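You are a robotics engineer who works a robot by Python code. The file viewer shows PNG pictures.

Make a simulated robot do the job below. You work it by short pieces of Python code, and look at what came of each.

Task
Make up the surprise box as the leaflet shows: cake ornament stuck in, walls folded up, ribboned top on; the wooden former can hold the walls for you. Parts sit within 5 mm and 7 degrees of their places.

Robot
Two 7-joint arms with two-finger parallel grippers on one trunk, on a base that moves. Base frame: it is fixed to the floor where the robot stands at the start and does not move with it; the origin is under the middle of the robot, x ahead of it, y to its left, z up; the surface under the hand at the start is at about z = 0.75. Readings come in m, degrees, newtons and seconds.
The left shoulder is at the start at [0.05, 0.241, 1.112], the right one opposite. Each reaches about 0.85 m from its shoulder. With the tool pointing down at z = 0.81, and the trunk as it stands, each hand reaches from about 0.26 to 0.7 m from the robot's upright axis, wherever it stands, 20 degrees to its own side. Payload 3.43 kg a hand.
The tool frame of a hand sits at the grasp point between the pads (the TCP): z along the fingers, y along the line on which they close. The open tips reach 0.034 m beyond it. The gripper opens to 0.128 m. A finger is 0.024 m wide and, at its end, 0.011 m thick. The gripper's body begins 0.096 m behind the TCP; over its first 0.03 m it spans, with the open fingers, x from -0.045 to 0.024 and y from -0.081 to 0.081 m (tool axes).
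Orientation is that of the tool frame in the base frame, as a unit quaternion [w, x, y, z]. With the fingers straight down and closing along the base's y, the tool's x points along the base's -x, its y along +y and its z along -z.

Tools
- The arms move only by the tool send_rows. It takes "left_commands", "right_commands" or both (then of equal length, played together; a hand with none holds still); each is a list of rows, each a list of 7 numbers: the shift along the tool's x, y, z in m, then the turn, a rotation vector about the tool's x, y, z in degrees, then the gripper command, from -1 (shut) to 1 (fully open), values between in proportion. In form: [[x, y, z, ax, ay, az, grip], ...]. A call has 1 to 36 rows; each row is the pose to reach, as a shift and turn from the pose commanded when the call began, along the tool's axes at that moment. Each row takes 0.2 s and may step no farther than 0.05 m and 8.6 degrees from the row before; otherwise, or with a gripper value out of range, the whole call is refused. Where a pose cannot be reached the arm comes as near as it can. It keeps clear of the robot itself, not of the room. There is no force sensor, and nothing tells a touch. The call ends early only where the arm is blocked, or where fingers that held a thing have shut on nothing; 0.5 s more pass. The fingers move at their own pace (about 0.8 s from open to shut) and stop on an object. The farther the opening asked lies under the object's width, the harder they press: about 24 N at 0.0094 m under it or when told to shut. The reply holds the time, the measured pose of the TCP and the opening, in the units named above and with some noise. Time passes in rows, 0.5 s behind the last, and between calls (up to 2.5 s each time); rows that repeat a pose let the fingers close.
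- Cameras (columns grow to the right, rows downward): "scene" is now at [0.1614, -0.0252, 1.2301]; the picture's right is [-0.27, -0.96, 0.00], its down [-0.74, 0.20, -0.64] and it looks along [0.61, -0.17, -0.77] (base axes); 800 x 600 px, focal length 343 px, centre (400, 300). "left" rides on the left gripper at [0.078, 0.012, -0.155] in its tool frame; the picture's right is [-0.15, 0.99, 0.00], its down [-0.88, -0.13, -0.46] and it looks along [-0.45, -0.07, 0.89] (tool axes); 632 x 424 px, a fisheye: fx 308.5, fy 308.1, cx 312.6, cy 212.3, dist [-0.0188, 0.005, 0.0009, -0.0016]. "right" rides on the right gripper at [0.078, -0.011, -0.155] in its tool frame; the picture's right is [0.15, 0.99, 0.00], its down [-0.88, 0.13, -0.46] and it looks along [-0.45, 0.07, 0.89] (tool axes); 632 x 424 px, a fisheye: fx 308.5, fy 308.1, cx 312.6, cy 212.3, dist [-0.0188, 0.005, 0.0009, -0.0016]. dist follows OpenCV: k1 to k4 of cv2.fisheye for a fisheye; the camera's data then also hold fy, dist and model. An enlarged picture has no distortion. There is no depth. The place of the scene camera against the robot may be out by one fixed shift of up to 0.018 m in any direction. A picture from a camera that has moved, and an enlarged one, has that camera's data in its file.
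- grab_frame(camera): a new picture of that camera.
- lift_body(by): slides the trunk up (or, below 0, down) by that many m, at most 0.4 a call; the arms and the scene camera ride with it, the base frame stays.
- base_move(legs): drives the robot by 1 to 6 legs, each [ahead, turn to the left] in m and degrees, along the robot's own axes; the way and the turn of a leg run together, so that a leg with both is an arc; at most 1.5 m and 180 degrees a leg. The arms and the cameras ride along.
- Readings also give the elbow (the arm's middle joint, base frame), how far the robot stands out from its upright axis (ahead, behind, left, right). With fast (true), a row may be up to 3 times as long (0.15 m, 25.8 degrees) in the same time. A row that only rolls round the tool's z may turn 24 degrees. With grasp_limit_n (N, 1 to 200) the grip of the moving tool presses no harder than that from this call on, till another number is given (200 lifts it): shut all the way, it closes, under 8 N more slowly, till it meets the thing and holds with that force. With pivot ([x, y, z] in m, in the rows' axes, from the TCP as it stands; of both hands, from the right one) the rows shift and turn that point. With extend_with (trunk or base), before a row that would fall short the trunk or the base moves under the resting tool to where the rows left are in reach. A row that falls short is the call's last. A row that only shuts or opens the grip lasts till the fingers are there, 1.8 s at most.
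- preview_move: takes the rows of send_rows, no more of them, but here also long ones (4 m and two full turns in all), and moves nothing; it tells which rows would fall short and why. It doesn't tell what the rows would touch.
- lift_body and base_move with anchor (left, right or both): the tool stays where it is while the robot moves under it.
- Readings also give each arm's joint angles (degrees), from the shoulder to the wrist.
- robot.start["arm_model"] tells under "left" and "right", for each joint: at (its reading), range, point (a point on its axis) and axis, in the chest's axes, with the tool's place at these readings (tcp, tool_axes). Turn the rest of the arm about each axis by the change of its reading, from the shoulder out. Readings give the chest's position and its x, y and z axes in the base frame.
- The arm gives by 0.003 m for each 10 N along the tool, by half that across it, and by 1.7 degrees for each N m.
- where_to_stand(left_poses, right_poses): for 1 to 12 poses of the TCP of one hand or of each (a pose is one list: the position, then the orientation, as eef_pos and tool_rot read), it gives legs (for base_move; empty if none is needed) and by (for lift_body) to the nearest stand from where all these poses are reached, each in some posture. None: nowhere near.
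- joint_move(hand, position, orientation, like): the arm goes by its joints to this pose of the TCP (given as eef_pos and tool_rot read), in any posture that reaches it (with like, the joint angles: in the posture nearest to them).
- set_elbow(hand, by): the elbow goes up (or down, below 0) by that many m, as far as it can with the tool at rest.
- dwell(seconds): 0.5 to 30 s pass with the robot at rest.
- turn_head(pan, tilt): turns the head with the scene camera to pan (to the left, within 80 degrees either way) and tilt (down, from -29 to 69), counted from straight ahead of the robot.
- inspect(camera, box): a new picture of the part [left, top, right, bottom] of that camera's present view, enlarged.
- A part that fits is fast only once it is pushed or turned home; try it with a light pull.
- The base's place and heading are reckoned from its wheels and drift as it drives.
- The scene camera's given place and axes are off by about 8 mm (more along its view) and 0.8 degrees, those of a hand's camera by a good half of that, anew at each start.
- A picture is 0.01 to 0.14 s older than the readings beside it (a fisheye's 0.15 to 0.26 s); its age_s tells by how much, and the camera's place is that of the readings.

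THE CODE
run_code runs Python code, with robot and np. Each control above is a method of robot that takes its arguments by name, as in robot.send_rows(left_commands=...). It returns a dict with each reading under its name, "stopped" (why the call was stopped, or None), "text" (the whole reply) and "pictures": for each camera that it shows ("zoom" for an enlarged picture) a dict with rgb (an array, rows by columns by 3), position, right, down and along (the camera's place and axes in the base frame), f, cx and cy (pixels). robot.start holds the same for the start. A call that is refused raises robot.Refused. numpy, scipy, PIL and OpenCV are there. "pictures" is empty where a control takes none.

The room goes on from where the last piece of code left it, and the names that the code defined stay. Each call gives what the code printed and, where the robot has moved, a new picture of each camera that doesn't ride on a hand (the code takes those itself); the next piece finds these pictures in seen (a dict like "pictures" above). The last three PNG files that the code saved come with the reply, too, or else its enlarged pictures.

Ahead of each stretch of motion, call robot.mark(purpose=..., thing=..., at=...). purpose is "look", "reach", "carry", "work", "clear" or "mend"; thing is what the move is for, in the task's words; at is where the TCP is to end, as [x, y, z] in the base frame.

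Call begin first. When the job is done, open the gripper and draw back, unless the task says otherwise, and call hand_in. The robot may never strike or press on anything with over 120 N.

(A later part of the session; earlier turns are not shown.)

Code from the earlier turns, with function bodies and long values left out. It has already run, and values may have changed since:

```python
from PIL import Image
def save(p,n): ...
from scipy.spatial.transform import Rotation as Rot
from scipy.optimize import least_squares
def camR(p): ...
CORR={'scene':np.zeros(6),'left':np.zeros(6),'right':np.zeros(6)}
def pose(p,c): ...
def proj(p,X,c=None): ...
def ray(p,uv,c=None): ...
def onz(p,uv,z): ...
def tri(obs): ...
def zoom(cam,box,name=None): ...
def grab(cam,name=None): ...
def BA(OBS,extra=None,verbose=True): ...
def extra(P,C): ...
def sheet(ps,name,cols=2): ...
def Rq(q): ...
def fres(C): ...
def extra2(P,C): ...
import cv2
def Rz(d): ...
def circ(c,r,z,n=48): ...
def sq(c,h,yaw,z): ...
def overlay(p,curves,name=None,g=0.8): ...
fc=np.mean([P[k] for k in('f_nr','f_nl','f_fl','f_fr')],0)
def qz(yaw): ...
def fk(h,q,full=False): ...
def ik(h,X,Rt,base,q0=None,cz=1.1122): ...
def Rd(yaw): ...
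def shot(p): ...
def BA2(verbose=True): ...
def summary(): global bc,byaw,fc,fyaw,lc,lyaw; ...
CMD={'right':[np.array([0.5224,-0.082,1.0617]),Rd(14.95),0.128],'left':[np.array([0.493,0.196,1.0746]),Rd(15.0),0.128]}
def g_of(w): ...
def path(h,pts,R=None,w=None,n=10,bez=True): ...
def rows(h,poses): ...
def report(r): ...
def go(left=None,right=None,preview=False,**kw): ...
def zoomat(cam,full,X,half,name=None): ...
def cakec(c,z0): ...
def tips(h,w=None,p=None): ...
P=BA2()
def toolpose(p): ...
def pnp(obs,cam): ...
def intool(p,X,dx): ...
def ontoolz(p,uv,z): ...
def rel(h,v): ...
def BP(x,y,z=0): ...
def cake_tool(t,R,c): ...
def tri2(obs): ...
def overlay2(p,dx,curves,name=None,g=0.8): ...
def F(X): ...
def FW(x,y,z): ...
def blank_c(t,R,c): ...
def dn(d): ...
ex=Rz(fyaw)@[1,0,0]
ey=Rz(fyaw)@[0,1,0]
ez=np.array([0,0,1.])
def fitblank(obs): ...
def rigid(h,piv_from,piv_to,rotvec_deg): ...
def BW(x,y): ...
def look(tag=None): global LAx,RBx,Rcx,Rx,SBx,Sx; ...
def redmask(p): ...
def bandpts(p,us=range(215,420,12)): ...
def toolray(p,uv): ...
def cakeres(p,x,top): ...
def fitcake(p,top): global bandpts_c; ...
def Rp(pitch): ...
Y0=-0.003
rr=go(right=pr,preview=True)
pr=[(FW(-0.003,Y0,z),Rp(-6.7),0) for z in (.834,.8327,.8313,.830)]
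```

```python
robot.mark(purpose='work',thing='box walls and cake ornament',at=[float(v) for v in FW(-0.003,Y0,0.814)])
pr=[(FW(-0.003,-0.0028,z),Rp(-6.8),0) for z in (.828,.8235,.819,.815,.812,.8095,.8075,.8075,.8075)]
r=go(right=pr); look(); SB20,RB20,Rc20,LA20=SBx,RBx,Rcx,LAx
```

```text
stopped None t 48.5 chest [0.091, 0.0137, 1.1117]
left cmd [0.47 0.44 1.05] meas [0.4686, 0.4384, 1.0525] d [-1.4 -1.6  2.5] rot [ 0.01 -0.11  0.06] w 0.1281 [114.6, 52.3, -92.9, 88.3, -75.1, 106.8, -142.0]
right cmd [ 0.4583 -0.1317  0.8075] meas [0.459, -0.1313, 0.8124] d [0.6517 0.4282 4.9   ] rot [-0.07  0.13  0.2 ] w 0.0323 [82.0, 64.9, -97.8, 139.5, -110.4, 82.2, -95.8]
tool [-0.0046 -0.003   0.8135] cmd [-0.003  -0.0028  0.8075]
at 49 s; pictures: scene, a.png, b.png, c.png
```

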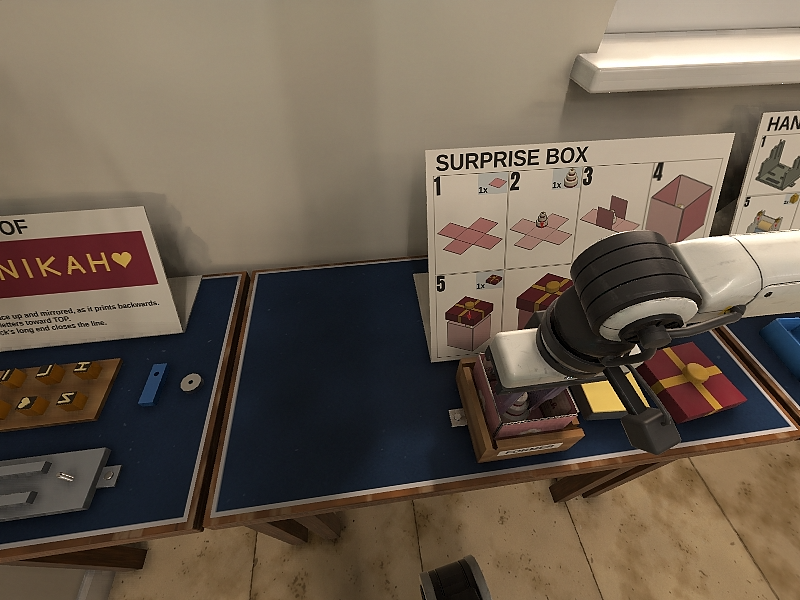

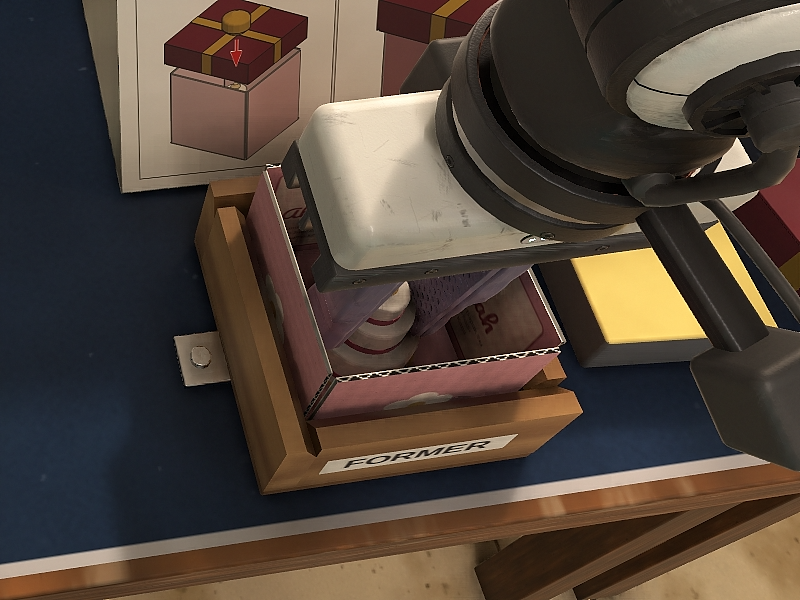

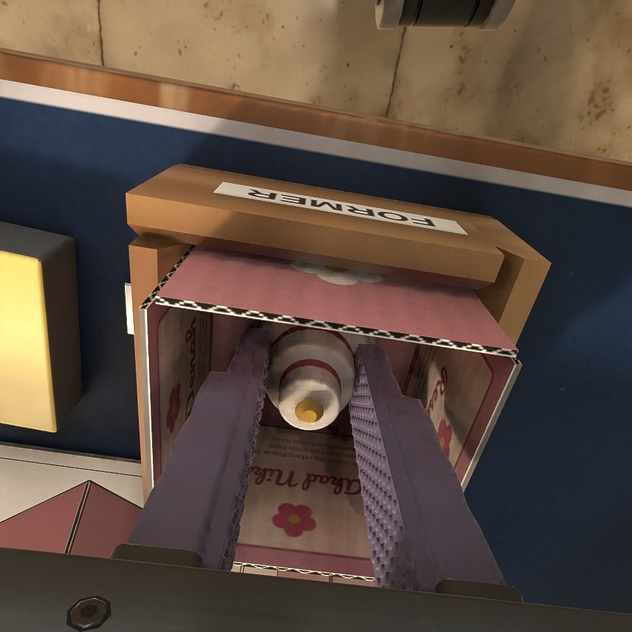

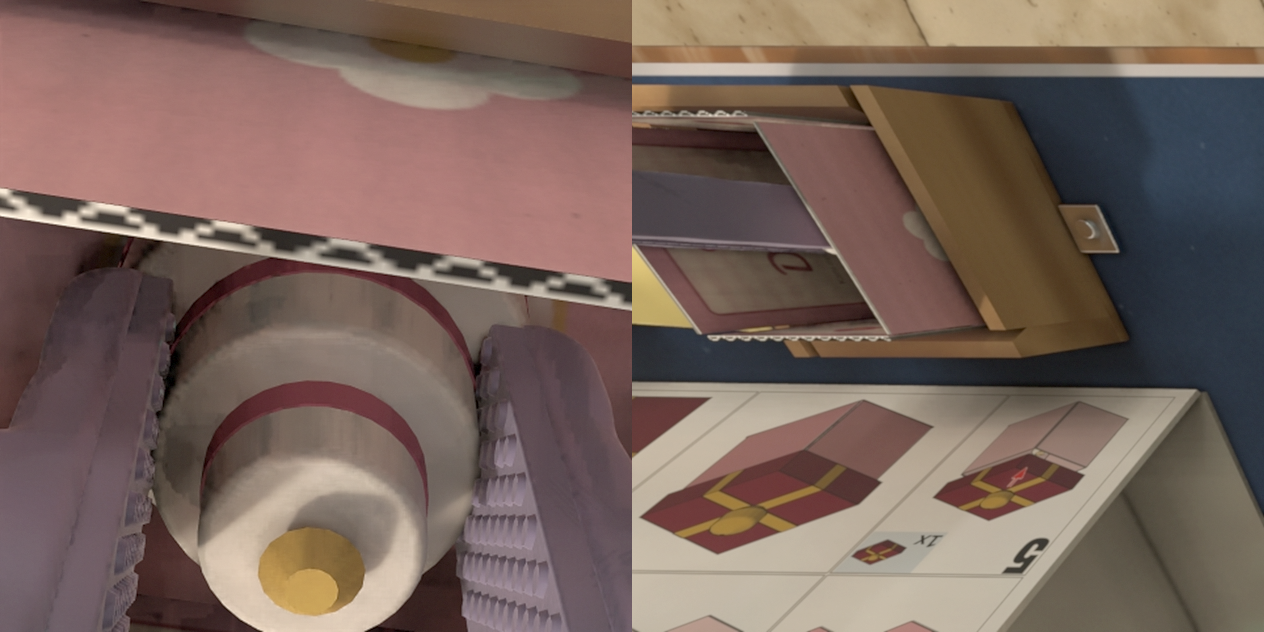

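```python
robot.mark(purpose='work',thing='cake ornament',at=[float(v) for v in FW(-0.003,Y0,0.8165)])
pr=[(FW(-0.003,-0.0028,z),Rp(-6.8),0) for z in (.809,.8115,.8135,.815,.8165)]
r=go(right=pr); r=robot.dwell(seconds=0.5); look()
```

```text
stopped None t 49.9 chest [0.092, 0.0125, 1.1118]
left cmd [0.47 0.44 1.05] meas [0.4689, 0.4396, 1.0519] d [-1.1 -0.4  1.9] rot [ 0.    0.   -0.05] w 0.1281 [114.6, 52.3, -92.9, 88.3, -75.1, 106.9, -142.1]
right cmd [ 0.4583 -0.1317  0.8165] meas [0.4606, -0.1314, 0.8154] d [ 2.2517  0.3282 -1.1   ] rot [0.05 0.03 0.21] w 0.0323 [82.5, 65.0, -97.2, 139.7, -109.6, 82.6, -95.9]
tool [-0.0023 -0.0015  0.8172] cmd [-0.003  -0.0028  0.8165]
at 50 s; pictures: scene, a.png, b.png, c.png
```

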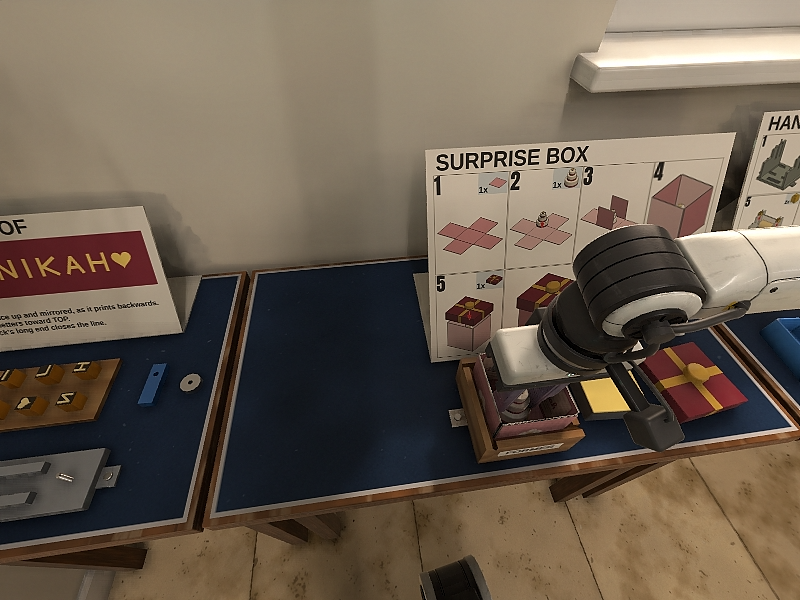

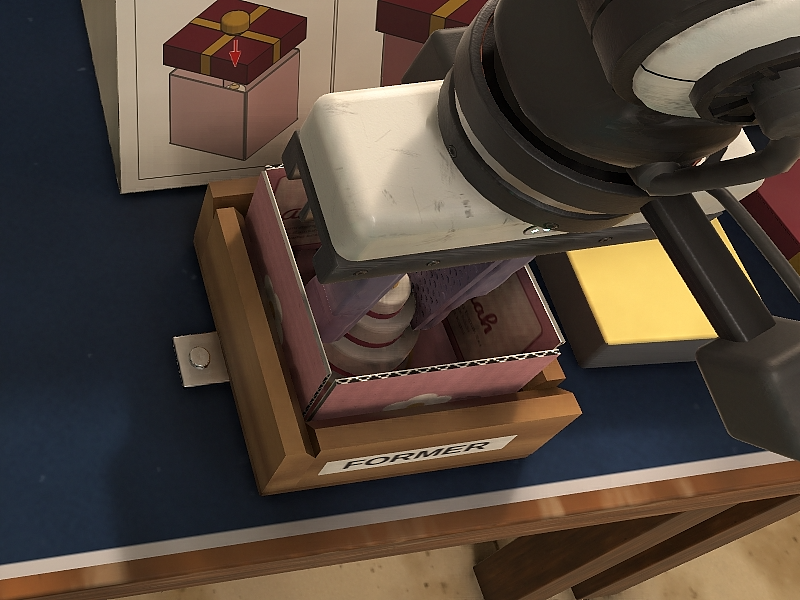

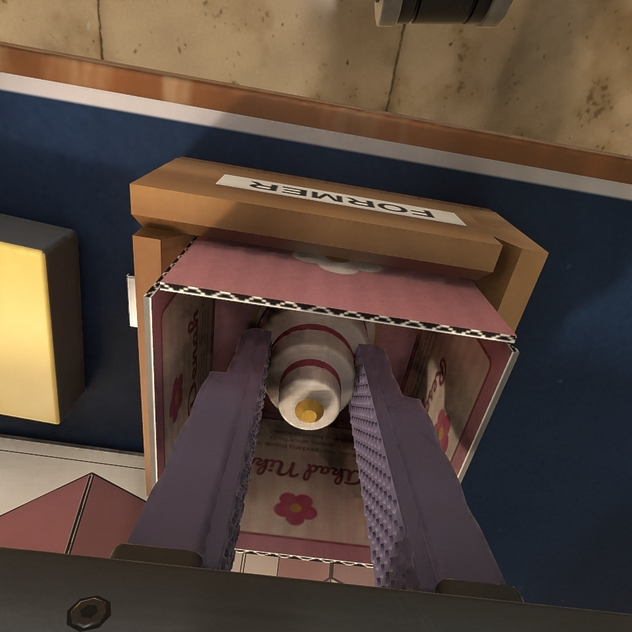

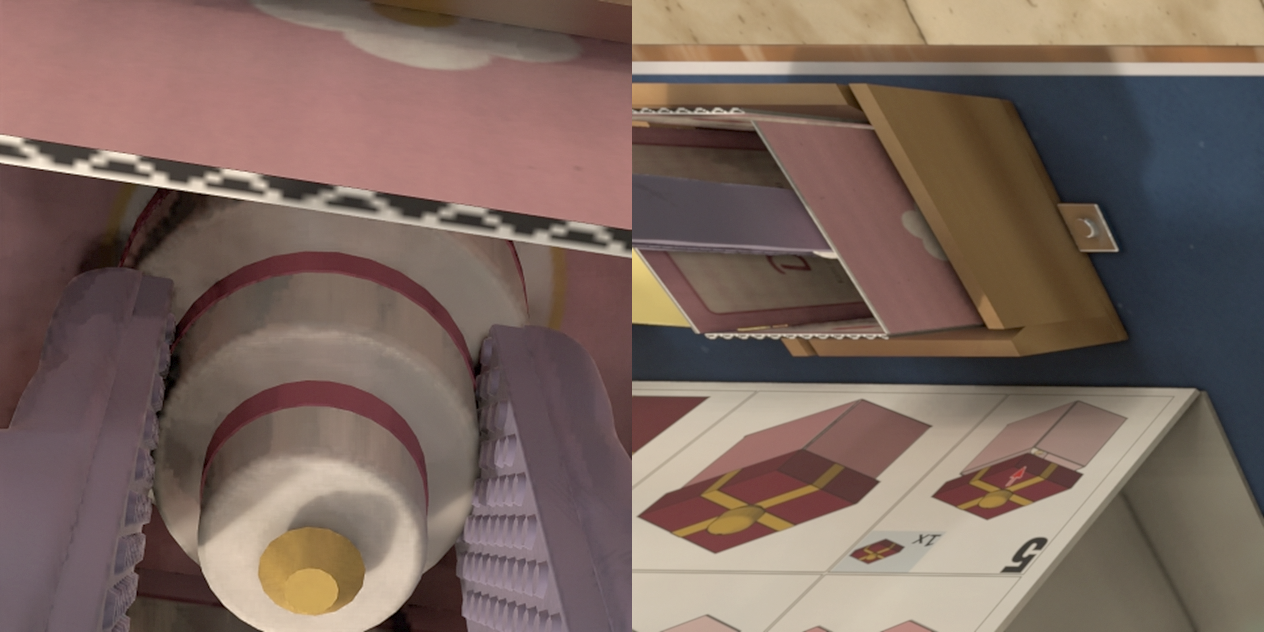

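```python
robot.mark(purpose='work',thing='cake ornament',at=[float(v) for v in FW(-0.0035,-0.0022,0.832)])
pr=path('right',[FW(-0.0035,-0.0022,0.832)],Rp(-6.9),n=4)
r=go(right=pr); r=robot.dwell(seconds=0.5); look()
Sc21=zoom('scene',[470,350,590,440],'a.png')
```

```text
stopped None t 51.5 chest [0.092, 0.0125, 1.1118]
left cmd [0.47 0.44 1.05] meas [0.4688, 0.4396, 1.0516] d [-1.2 -0.4  1.6] rot [ 0.    0.   -0.05] w 0.1281 [114.6, 52.3, -92.9, 88.3, -75.1, 106.9, -142.0]
right cmd [ 0.4578 -0.1312  0.832 ] meas [0.4586, -0.1305, 0.8314] d [ 0.8208  0.6933 -0.6   ] rot [ 0.06  0.01 -0.02] w 0.0323 [84.2, 65.2, -95.5, 140.6, -106.7, 84.3, -95.8]
tool [-0.0044 -0.0015  0.8322] cmd [-0.0035 -0.0022  0.832 ]
at 52 s; pictures: scene, b.png, c.png, a.png
```

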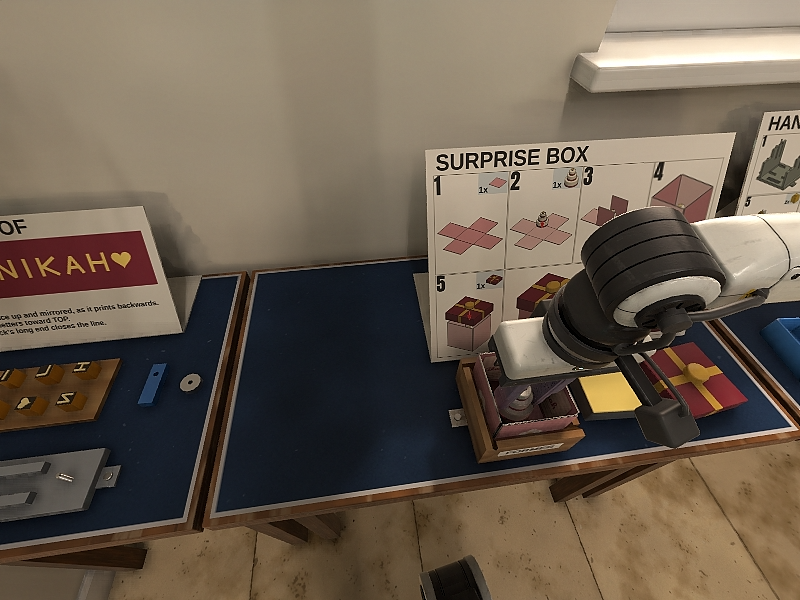

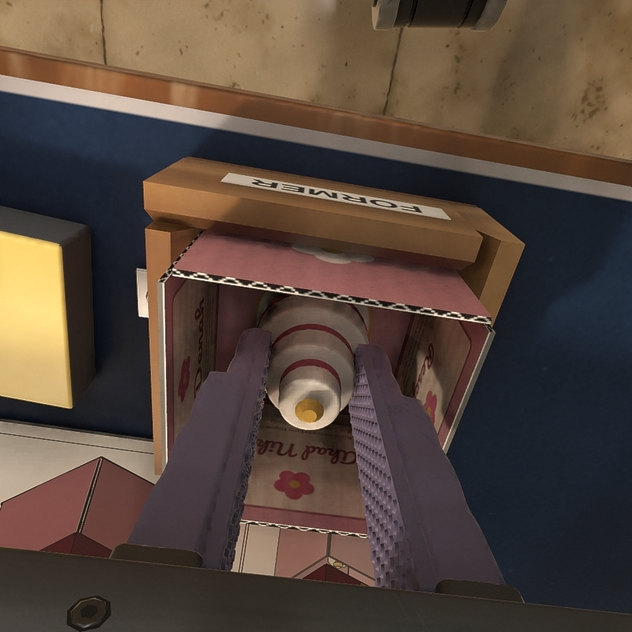

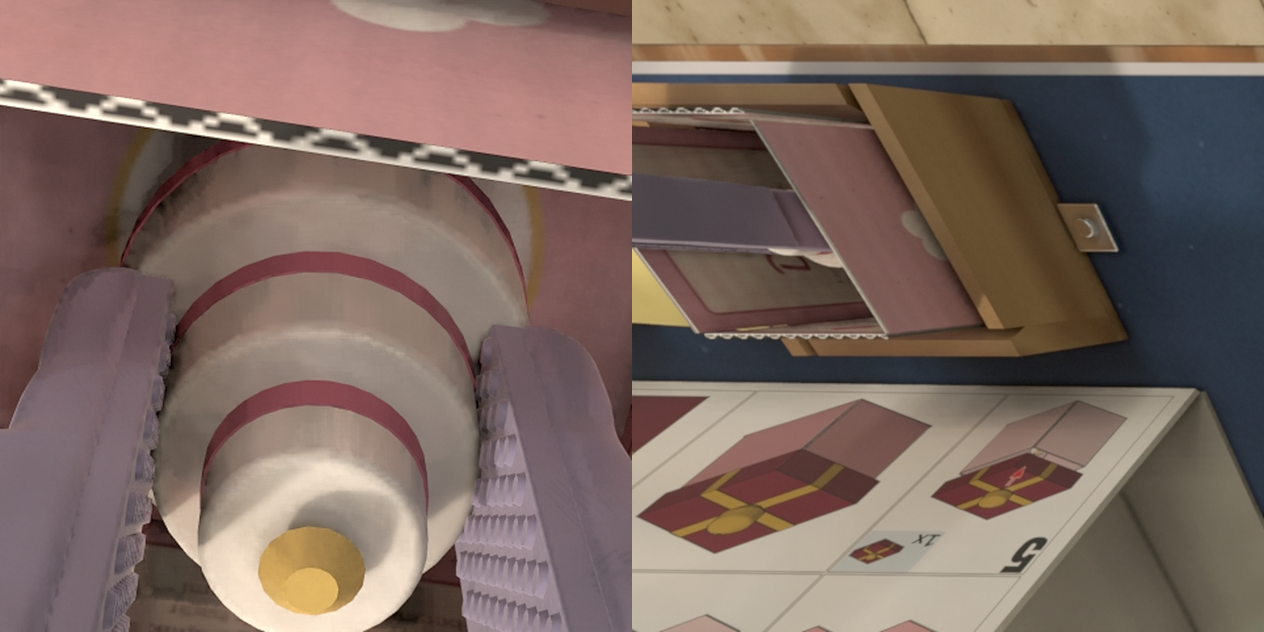

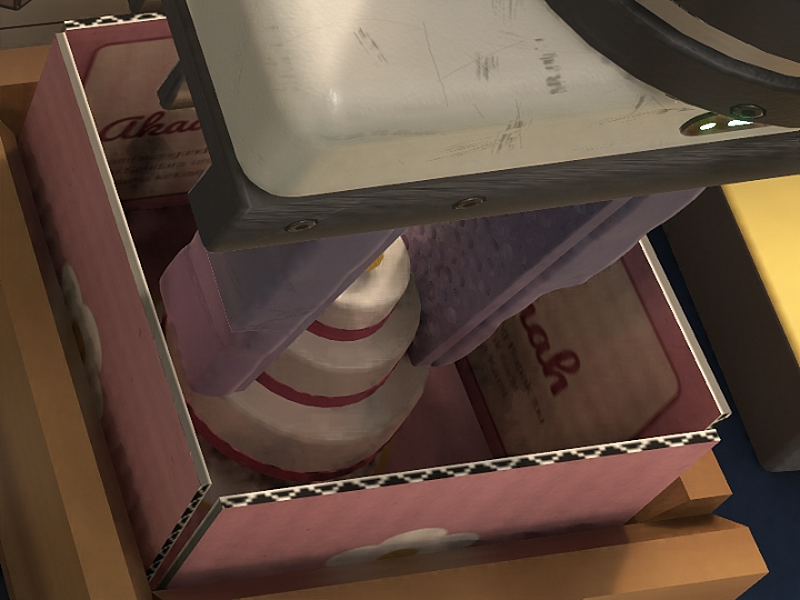

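```python
dd=pnp([(RBx,P['f_nr'],(143,181)),(RBx,P['f_nl'],(525,244)),(RBx,P['f_nr_b'],(185,157)),(RBx,P['f_nl_b'],(478,205)),(RBx,P['st_nl'],(59,244)),(RBx,P['st_fl'],(73,408))],'right')
Ft=intool(Rx,fc,dd); Ax=np.array([intool(Rx,fc+0.1*e,dd)-Ft for e in (ex,ey,ez)]).T*10
def tool2F(v): return (np.array(v)-Ft)@Ax+[0,0,fc[2]]
print('tcp',tool2F([0,0,0]),'cake bottom',tool2F([0.003,0.0004,0.0555]),'top',tool2F(ontoolz(Rcx,(312,591),-0.0015)),'pitch',np.degrees(np.arcsin(Ax[2,0])),np.degrees(np.arcsin(Ax[2,1])))
def onzF(p,uv,z,dx):
    o,d=ray(p,uv,CORR[p['cam']]+dx); return F(o+d*(z-o[2])/d[2])
ring=np.array([onzF(Rcx,uv,.7585,dd) for uv in ((113,220),(120,180),(138,140),(537,230),(533,195),(533,275))])
print('ring',least_squares(lambda c:np.hypot(*(ring[:,:2]-c).T)-.0268,[0,0]).x)
ss=np.array([0.4e-3,0.2e-3,0,0,0,0])
for nm,o in {'near wall top right':[(Sc21,(719,436),ss),(RBx,(171,269),dd)],'near wall top left':[(Sc21,(223,506),ss),(RBx,(491,318),dd)],'left wall near':[(Sc21,(200,486),ss),(RBx,(495,333),dd)],'right wall near':[(Sc21,(732,414),ss),(RBx,(158,281),dd)]}.items():
    X,e=tri2(o); print(nm,F(X),e)
print('far',onzF(Sc21,(62,19),.843,ss),onzF(Sc21,(55,34),.843,ss),onzF(RBx,(300,530),.843,dd))
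```

```text
pnp [0.9244 0.3001 0.4629] [-0.074  -0.0344  0.039 ] rms 0.9934970094699069
tcp [-0.0039 -0.0005  0.8321] cake bottom [-0.0002 -0.0001  0.7766] top [-0.0001  0.0001  0.8341] pitch 6.874666162311592 0.04787868269986333
ring [-0.0006  0.0002]
near wall top right [-0.046  -0.044   0.8405] [0.28, 0.28]
near wall top left [-0.0465  0.0439  0.8419] [0.14, 0.14]
left wall near [-0.0426  0.0466  0.842 ] [0.07, 0.07]
right wall near [-0.0431 -0.0469  0.8424] [0.09, 0.09]
far [0.047  0.0446 0.843 ] [0.044  0.0468 0.843 ] [0.0461 0.0037 0.843 ]
at 52 s; pictures: none, as the robot has not moved
```

```python
robot.mark(purpose='work',thing='cake ornament',at=[float(v) for v in FW(-0.0038,-0.0021,0.8135)])
Y0=-0.0021
pr=[(FW(x,Y0,z),Rp(-6.9),0) for x,z in ((-.0037,.829),(-.0039,.823),(-.0039,.8175),(-.0039,.8145),(-.0038,.8125),(-.0035,.810),(-.0032,.8075),(-.0032,.8075),(-.0032,.8075),(-.0032,.8075))]
r=go(right=pr); look(); RB22,Rc22,LA22=RBx,Rcx,LAx
pr=[(FW(x,Y0,z),Rp(-6.9),0) for x,z in ((-.0034,.809),(-.0037,.8115),(-.0039,.8135),(-.0039,.815),(-.0039,.8165))]
r=go(right=pr); r=robot.dwell(seconds=0.5); look()
sheet([RB22,RBx],'a.png'); sheet([LA22,LAx],'b.png'); sheet([Rc22,Rcx],'c.png')
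```

```text
stopped None t 54.1 chest [0.0907, 0.0126, 1.1116]
left cmd [0.47 0.44 1.05] meas [0.4682, 0.4389, 1.0518] d [-1.8 -1.1  1.8] rot [-0.1  -0.13 -0.05] w 0.1281 [114.6, 52.3, -92.9, 88.4, -75.1, 106.8, -142.0]
right cmd [ 0.4581 -0.1311  0.8075] meas [0.4579, -0.1294, 0.8129] d [-0.1649  1.6576  5.4   ] rot [0.03 0.24 0.21] w 0.0323 [81.4, 64.5, -97.1, 139.5, -110.5, 82.6, -95.5]
tool [-0.004  -0.0011  0.8123] cmd [-0.0032 -0.0021  0.8075]
stopped None t 55.4 chest [0.0918, 0.0121, 1.1114]
left cmd [0.47 0.44 1.05] meas [0.4693, 0.439, 1.0531] d [-0.7 -1.   3.1] rot [ 0.    0.   -0.05] w 0.1281 [114.6, 52.3, -92.9, 88.3, -75.1, 106.9, -142.1]
right cmd [ 0.4574 -0.1311  0.8165] meas [0.4567, -0.1318, 0.8161] d [-0.67   -0.6575 -0.4   ] rot [ 0.05  0.13 -0.02] w 0.0323 [81.7, 65.0, -96.7, 140.2, -110.0, 83.0, -95.4]
tool [-0.0046 -0.0024  0.8167] cmd [-0.0039 -0.0021  0.8165]
at 56 s; pictures: scene, a.png, b.png, c.png
```

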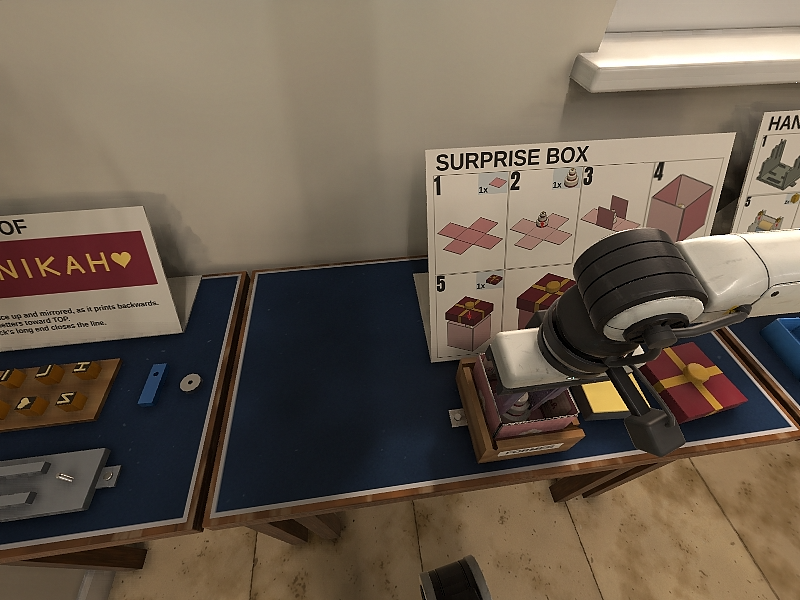

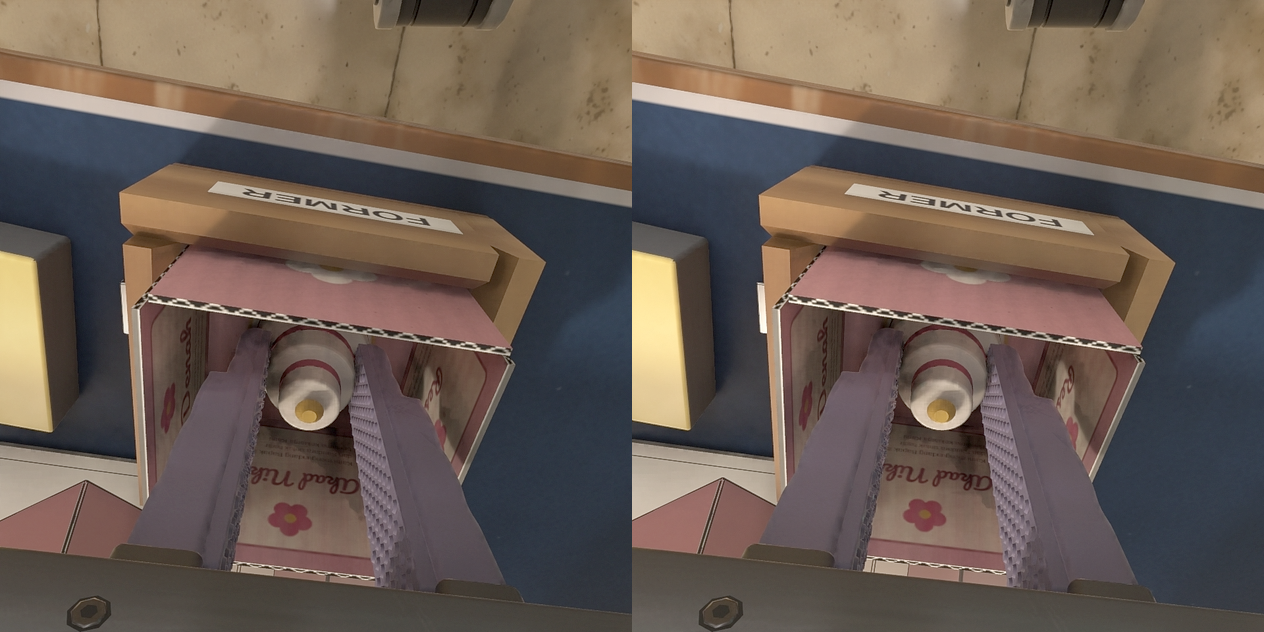

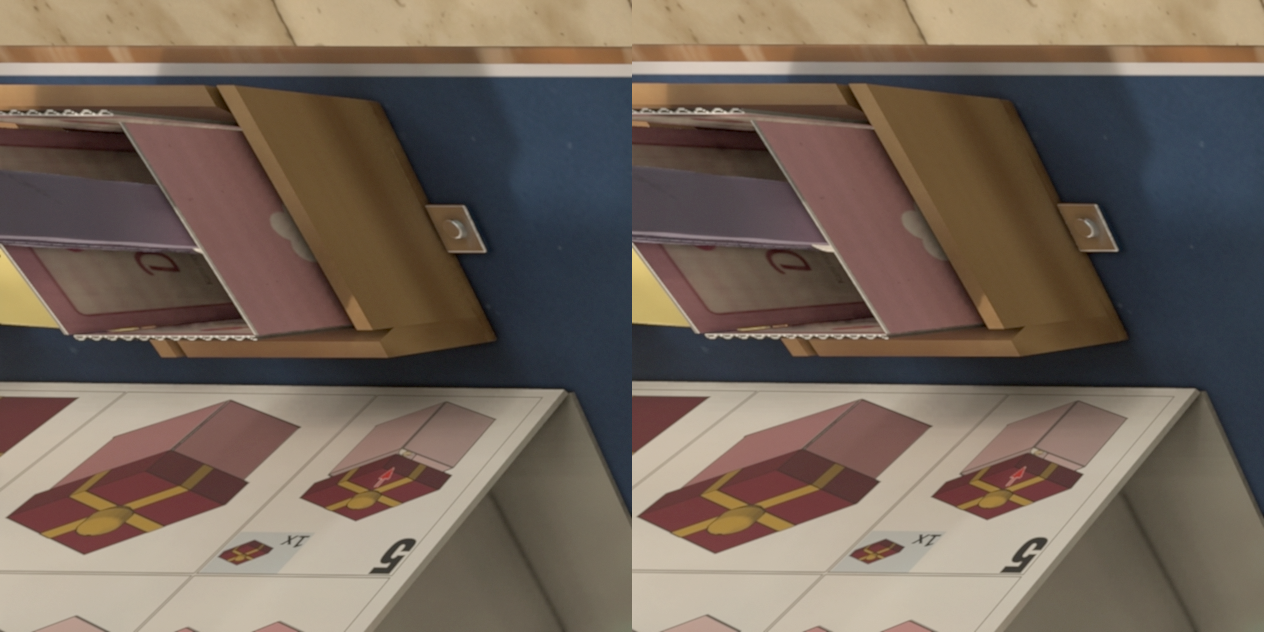

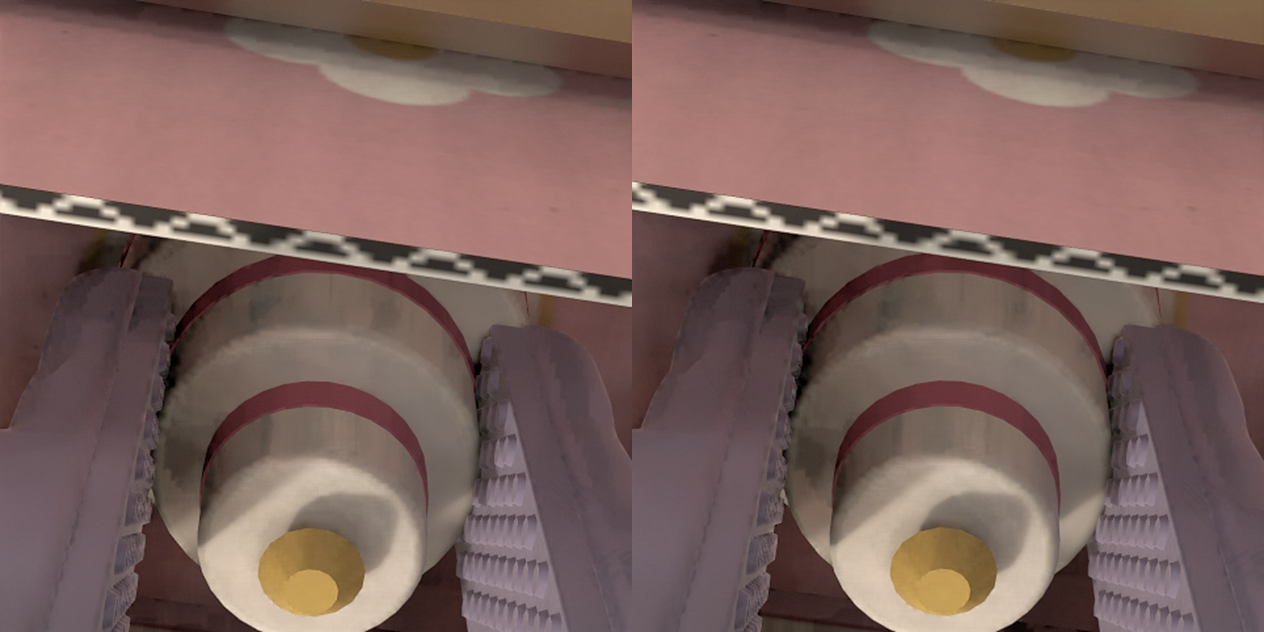

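```python
BOX=[([110,500,243,600],0),([270,505,403,600],0),([480,500,613,600],0),([665,480,798,580],0),([0,360,133,460],.76),([110,330,243,430],.755),([60,440,193,540],.755),([667,335,800,435],.76),([290,440,423,540],.745)]
def snap():
    out=[]
    for b,zz in BOX:
        p=zoom('scene',b); p['g']=cv2.GaussianBlur(np.asarray(p['rgb']).astype(np.float32).mean(2),(0,0),1.5); out.append(p)
    return out
REF=snap(); sheet([{'rgb':cv2.resize(p['rgb'],(400,300))} for p in REF],'a.png',cols=3)
REFh=zoom('right',[215,130,435,260],'b.png')
```

```text
at 56 s; pictures: a.png, b.png
```

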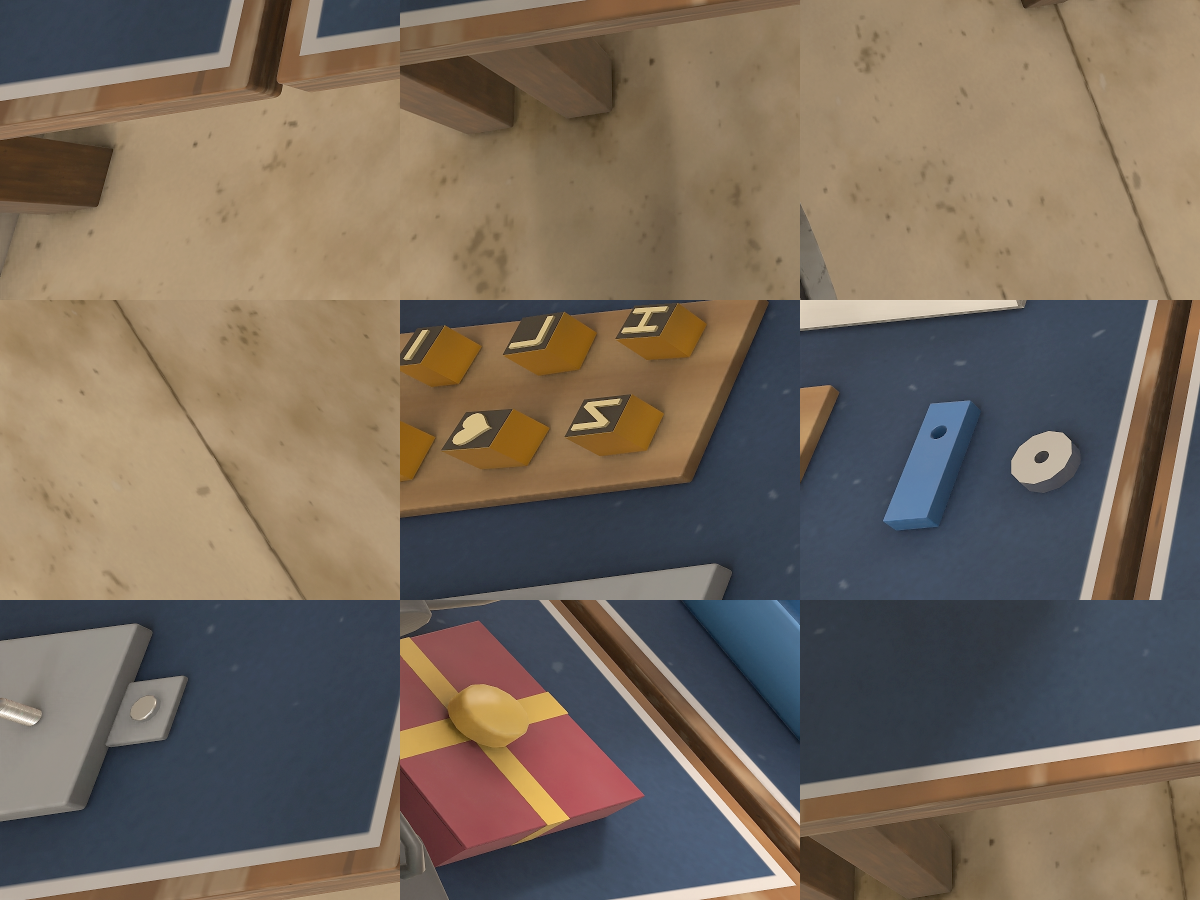

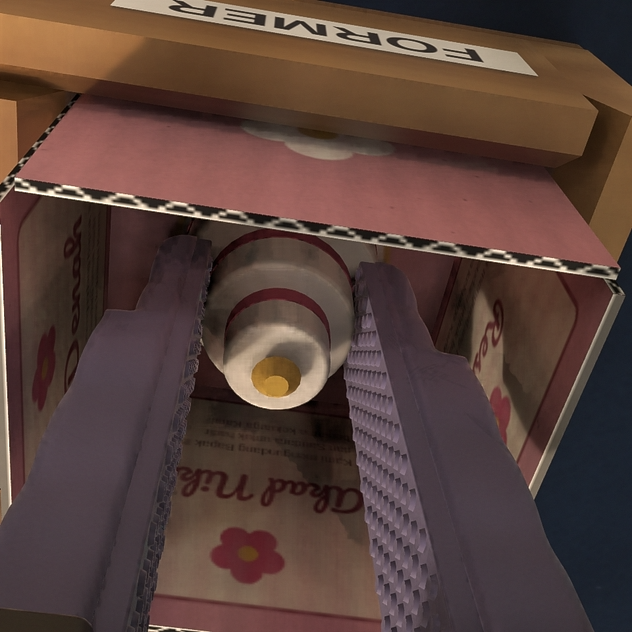

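```python
def track(g0,g1,pts,win=61):
    out=[]
    hp=lambda g:g-cv2.GaussianBlur(g,(0,0),12)
    a0,a1=hp(g0),hp(g1)
    for u,v in pts:
        u=int(u);v=int(v);h=win//2; T=a0[v-h:v+h+1,u-h:u+h+1]; m=18
        y0,x0=max(0,v-h-m),max(0,u-h-m); S=a1[y0:v+h+1+m,x0:u+h+1+m]; c=cv2.matchTemplate(S,T,cv2.TM_CCOEFF_NORMED); _,mx,_,loc=cv2.minMaxLoc(c)
        W=np.array([[1,0,loc[0]],[0,1,loc[1]]],np.float32)
        try: cc_,W=cv2.findTransformECC(T.copy(),S.copy(),W,cv2.MOTION_TRANSLATION,(3,50,1e-6),None,1); out.append((W[0,2]+x0+h,W[1,2]+y0+h,cc_))
        except cv2.error: out.append((u,v,0))
    return np.array(out)
ROI={0:(330,230,760,560),1:(40,330,760,560),2:(120,60,760,560),3:(40,40,760,560),4:(40,40,700,420),5:(40,150,580,480),6:(40,40,400,440),7:(90,110,380,440)}
FE={}
for i,(x0,y0,x1,y1) in ROI.items():
    m=np.zeros(REF[i]['g'].shape,np.uint8); m[y0:y1,x0:x1]=1
    pts=np.round(cv2.goodFeaturesToTrack(REF[i]['g'],14,0.05,45,mask=m,blockSize=15).reshape(-1,2)); zz={4:.772,5:.76,6:.757,7:.776}.get(i,0)
    FE[i]=(pts,np.array([onz(REF[i],uv,zz) for uv in pts]))
def body():
    cur=snap(); T={i:track(REF[i]['g'],cur[i]['g'],FE[i][0]) for i in FE}; c=np.array(REF[0]['position'])
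    def res(x):
        Q=Rot.from_rotvec(x[3:]*1e-3).as_matrix()
        return np.concatenate([((proj(REF[i],(FE[i][1]-c-x[:3]*1e-3)@Q+c)-T[i][:,:2])*(T[i][:,2:]>.9)).ravel() for i in FE])
    s=least_squares(res,np.zeros(6),loss='soft_l1',f_scale=.1); return s.x,np.sqrt(np.median(s.fun**2))
gray=lambda p:cv2.GaussianBlur(np.asarray(p['rgb']).astype(np.float32).mean(2),(0,0),1.0)
HP=np.array([[50,190],[110,198],[520,258],[580,267]]); 
def gap():
    p=zoom('right',[215,130,435,260]); T=track(gray(REFh),gray(p),HP,win=41); s=((T[3,0]-T[0,0])+(T[2,0]-T[1,0]))/((HP[3,0]-HP[0,0])+(HP[2,0]-HP[1,0])); return (1/s-1)*135,T[:,2].min()
def sense(tag=''):
    x,e=body(); g=gap(); print(tag,'z cmd %.4f'%CMD['right'][0][2],'shift mm',x[:3].round(3),'tilt mrad',x[3:].round(3),'e %.3f'%e,'height over box %.2f (%.2f)'%g); return x,g[0]
sense('ref')
robot.mark(purpose='work',thing='cake ornament',at=[float(v) for v in FW(-0.0038,-0.0021,0.8135)])
Y0=-0.0023
pr=[(FW(x,Y0,z),Rp(-6.9),0) for x,z in ((-.0039,.820),(-.0039,.827),(-.0039,.832),(-.0039,.830),(-.0039,.823),(-.0039,.817),(-.0039,.8138),(-.0037,.811),(-.0033,.808),(-.003,.805),(-.0028,.8025))]
r=go(right=pr); robot.dwell(seconds=3); sense('pressed')
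pr=[(FW(x,Y0,z),Rp(-6.9),0) for x,z in ((-.003,.804),(-.0033,.807),(-.0036,.8098),(-.0038,.8112),(-.0039,.8117))]
r=go(right=pr); robot.dwell(seconds=0.7); sense('eased')
```

```text
ref z cmd 0.8165 shift mm [-0.002 -0.002 -0.001] tilt mrad [ 0.003 -0.004 -0.   ] e 0.012 height over box -0.00 (1.00)
stopped None t 58.4 chest [0.0917, 0.0117, 1.1118]
left cmd [0.47 0.44 1.05] meas [0.4672, 0.4378, 1.0529] d [-2.8 -2.2  2.9] rot [-0.1  -0.13 -0.05] w 0.1281 [114.5, 52.3, -92.9, 88.4, -75.1, 106.8, -142.0]
right cmd [ 0.4585 -0.1312  0.8025] meas [0.4573, -0.1313, 0.813] d [-1.1862 -0.0924 10.5   ] rot [-0.06  0.    0.08] w 0.0323 [80.6, 64.8, -96.5, 139.6, -111.0, 82.8, -95.7]
pressed z cmd 0.8025 shift mm [-1.763  0.285  0.343] tilt mrad [-0.319 -1.883 -0.007] e 0.040 height over box -3.40 (1.00)
stopped None t 62.5 chest [0.0916, 0.012, 1.1117]
left cmd [0.47 0.44 1.05] meas [0.4696, 0.4392, 1.0523] d [-0.4 -0.8  2.3] rot [ 0.    0.   -0.05] w 0.1281 [114.7, 52.3, -92.9, 88.3, -75.1, 106.9, -142.1]
right cmd [ 0.4574 -0.1313  0.8117] meas [0.4574, -0.1314, 0.813] d [ 0.0057 -0.059   1.3   ] rot [0.04 0.12 0.09] w 0.0323 [82.6, 64.8, -98.4, 139.9, -110.5, 82.1, -95.3]
eased z cmd 0.8117 shift mm [-0.267  0.1    0.193] tilt mrad [-0.103 -0.284  0.003] e 0.028 height over box -3.35 (1.00)
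at 63 s; pictures: scene, 315_zoom.png, 316_zoom.png, 317_zoom.png
```

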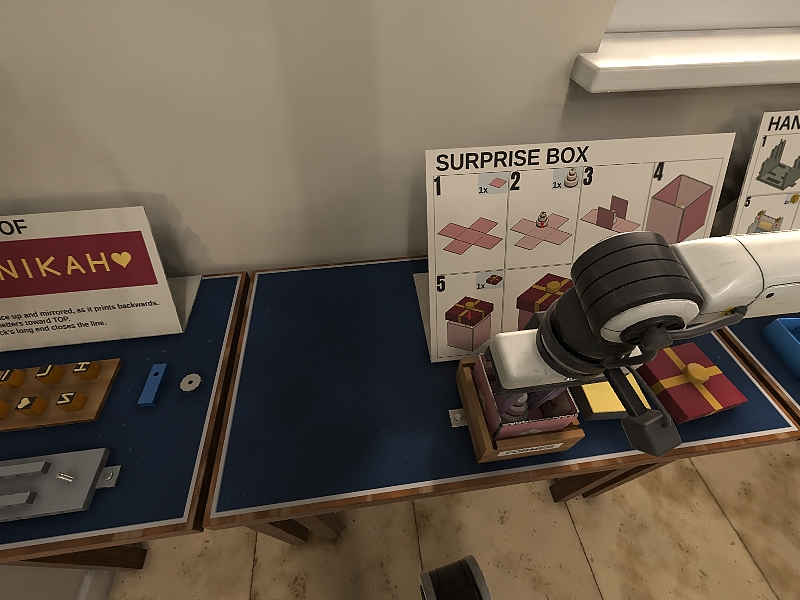

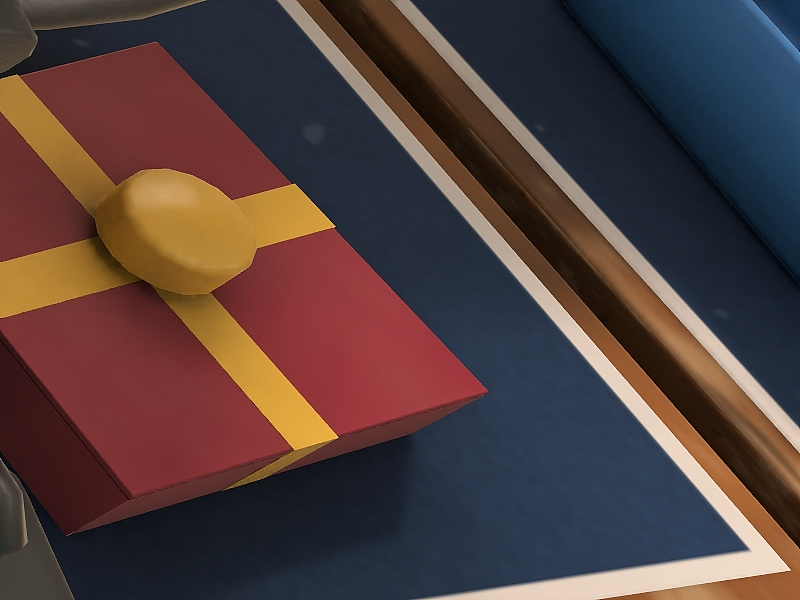

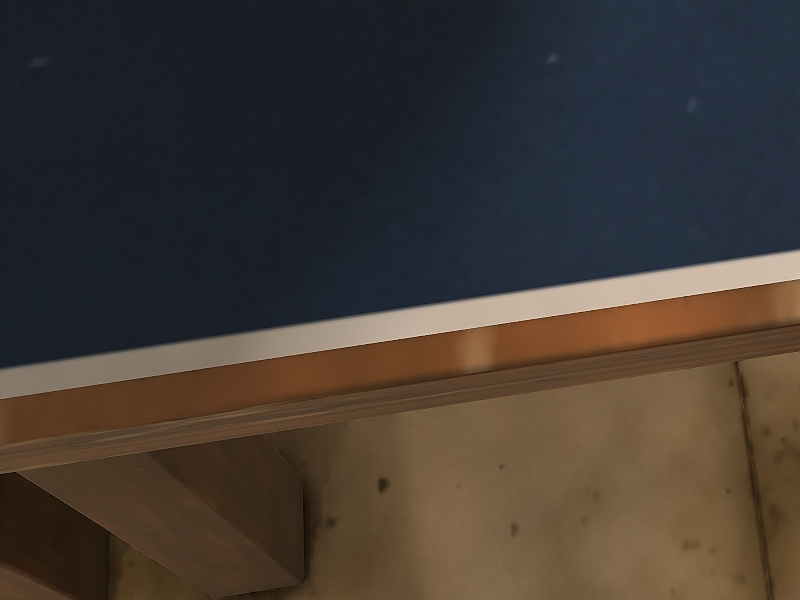

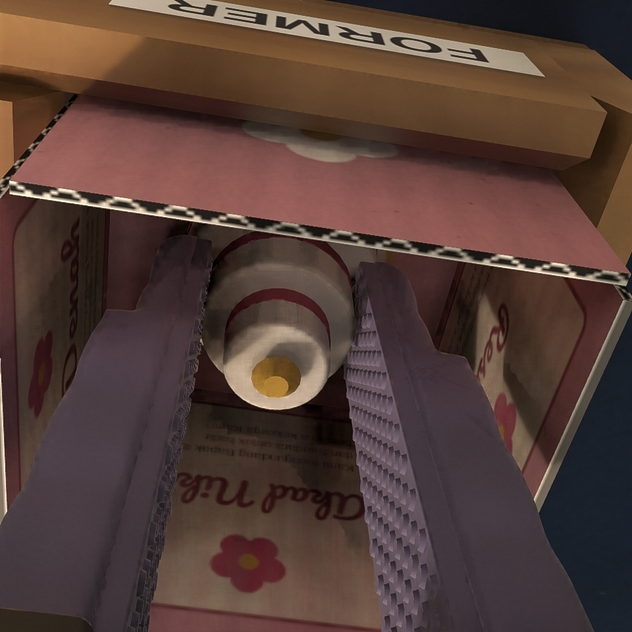

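```python
pr=[(FW(-.0039,Y0,z),Rp(-6.9),0) for z in (.8124,.8131,.8135)]
r=go(right=pr); robot.dwell(seconds=0.7); sense('pull'); save({'rgb':np.zeros((8,8,3))},'a.png')
```

```text
stopped None t 63.9 chest [0.0918, 0.0119, 1.1118]
left cmd [0.47 0.44 1.05] meas [0.4697, 0.4391, 1.0521] d [-0.3 -0.9  2.1] rot [ 0.    0.   -0.05] w 0.1281 [114.6, 52.3, -92.9, 88.3, -75.1, 106.9, -142.1]
right cmd [ 0.4574 -0.1313  0.8135] meas [0.4573, -0.1314, 0.8132] d [-0.0943 -0.059  -0.3   ] rot [0.16 0.13 0.1 ] w 0.0323 [82.6, 64.8, -98.4, 139.9, -110.4, 82.0, -95.3]
pull z cmd 0.8135 shift mm [-0.01   0.009  0.139] tilt mrad [-0.003 -0.008 -0.001] e 0.020 height over box -3.29 (1.00)
at 65 s; pictures: scene, a.png
```

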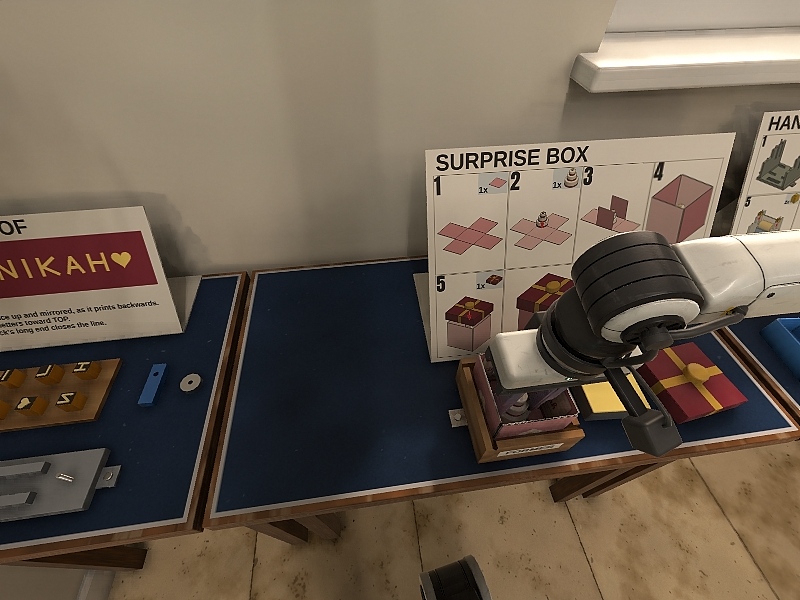

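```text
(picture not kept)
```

```python
pr=[(FW(-.0039,Y0,z),Rp(-6.9),0) for z in (.8137,.81385)]
r=go(right=pr); robot.dwell(seconds=0.7); sense('pull'); save({'rgb':np.zeros((8,8,3))},'a.png')
```

```text
stopped None t 65.3 chest [0.0918, 0.0119, 1.1119]
left cmd [0.47 0.44 1.05] meas [0.4697, 0.4391, 1.052] d [-0.3 -0.9  2. ] rot [ 0.    0.   -0.05] w 0.1281 [114.6, 52.3, -92.9, 88.3, -75.1, 106.8, -142.0]
right cmd [ 0.4574 -0.1313  0.8139] meas [0.4572, -0.1316, 0.8136] d [-0.1943 -0.259  -0.25  ] rot [0.16 0.13 0.1 ] w 0.0323 [82.7, 64.9, -98.3, 139.9, -110.3, 82.1, -95.4]
pull z cmd 0.8139 shift mm [-0.007  0.005  0.141] tilt mrad [-0.002 -0.006 -0.001] e 0.023 height over box -2.29 (1.00)
at 66 s; pictures: scene, a.png
```

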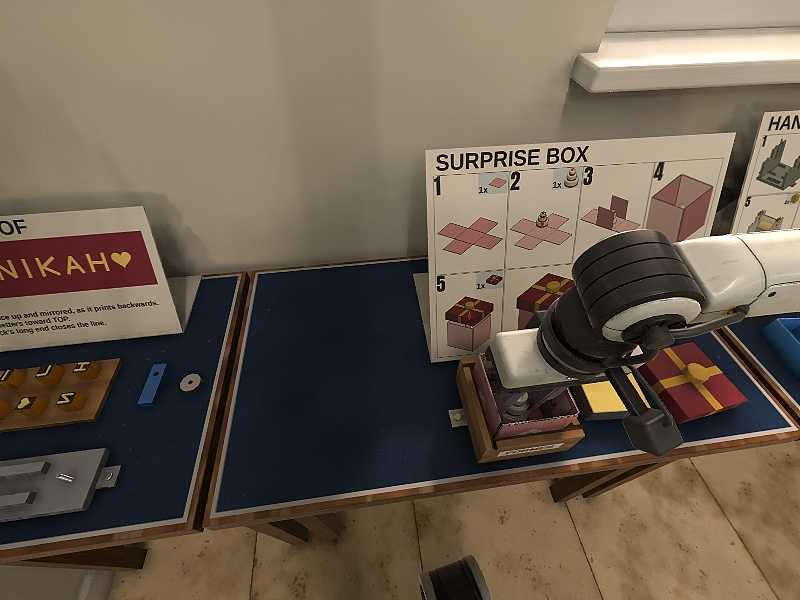

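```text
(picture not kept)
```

```python
import glob,os
fs=sorted(glob.glob('*_zoom.png')); print(fs[-52:])
hs=[f for f in fs[-62:] if Image.open(f).size==(632,632)]; print(hs)
G=[gray({'rgb':np.array(Image.open(f).convert('RGB'))}) for f in hs]
pts=np.array([[50,190],[110,198],[250,218],[400,240],[520,258],[580,267],[247,553],[330,490],[200,480],[190,25],[460,50],[585,105],[276,380]])
for f,g in zip(hs,G):
    T=track(G[0],g,pts,win=41); print(f,' '.join('(%.1f,%.1f)'%tuple(d) for d in T[:,:2]-pts))
```

```text
[]
[]
at 66 s; pictures: none, as the robot has not moved
```

```python
print(os.getcwd(),sorted(os.listdir('.'))[-40:])
p=zoom('right',[215,130,435,260]); T=track(gray(REFh),gray(p),pts,win=41); print(' '.join('(%.1f,%.1f)'%tuple(d) for d in T[:,:2]-pts))
print(gap(),gap())
look(); sheet([Rc22,Rcx],'a.png'); sheet([RB22,RBx],'b.png'); sheet([LA22,LAx],'c.png')
pts2=np.array([[150,297],[230,311],[420,337],[508,353],[290,518],[330,487],[125,192],[540,262],[215,190],[455,226],[308,412]])
T=track(gray(RB22),gray(RBx),pts2,win=31); print(' '.join('(%.1f,%.1f)'%tuple(d) for d in T[:,:2]-pts2))
```

```text
/workdir/runs/start0 ['.link', '.mark', '.new', '.shown', 'L0.png', 'Lz_blank.png', 'Lz_cake.png', 'Lz_former.png', 'R0.png', 'Rz_blank.png', 'Rz_cake.png', 'Rz_former.png', 'Sz_blank.png', 'Sz_cake.png', 'Sz_former.png', 'a.png', 'b.png', 'c.png', 'cake.png', 'lf.png', 'lr.png', 'now.json', 'pics', 'printed.txt', 'rf.png', 'sf12.png', 'sf34.png', 'sf5.png']
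(-1.5,0.6) (-0.4,0.7) (1.9,1.0) (4.7,1.4) (6.7,1.8) (7.6,1.9) (1.1,4.5) (1.8,3.4) (0.6,3.2) (0.8,-2.1) (4.3,-1.5) (6.7,-0.8) (0.0,-0.0)
(np.float64(-2.2897166509272444), np.float64(0.9974728448360654)) (np.float64(-2.2906145561927245), np.float64(0.9975148875850964))
tool [-0.0035 -0.0037  0.815 ] cmd [-0.0039 -0.0023  0.8139]
(6.6,0.5) (6.0,0.4) (3.9,-0.0) (2.8,-0.3) (3.4,-1.4) (2.6,-1.2) (5.9,1.0) (1.9,0.3) (4.3,0.8) (2.4,0.4) (0.1,-0.2)
at 66 s; pictures: a.png, b.png, c.png
```

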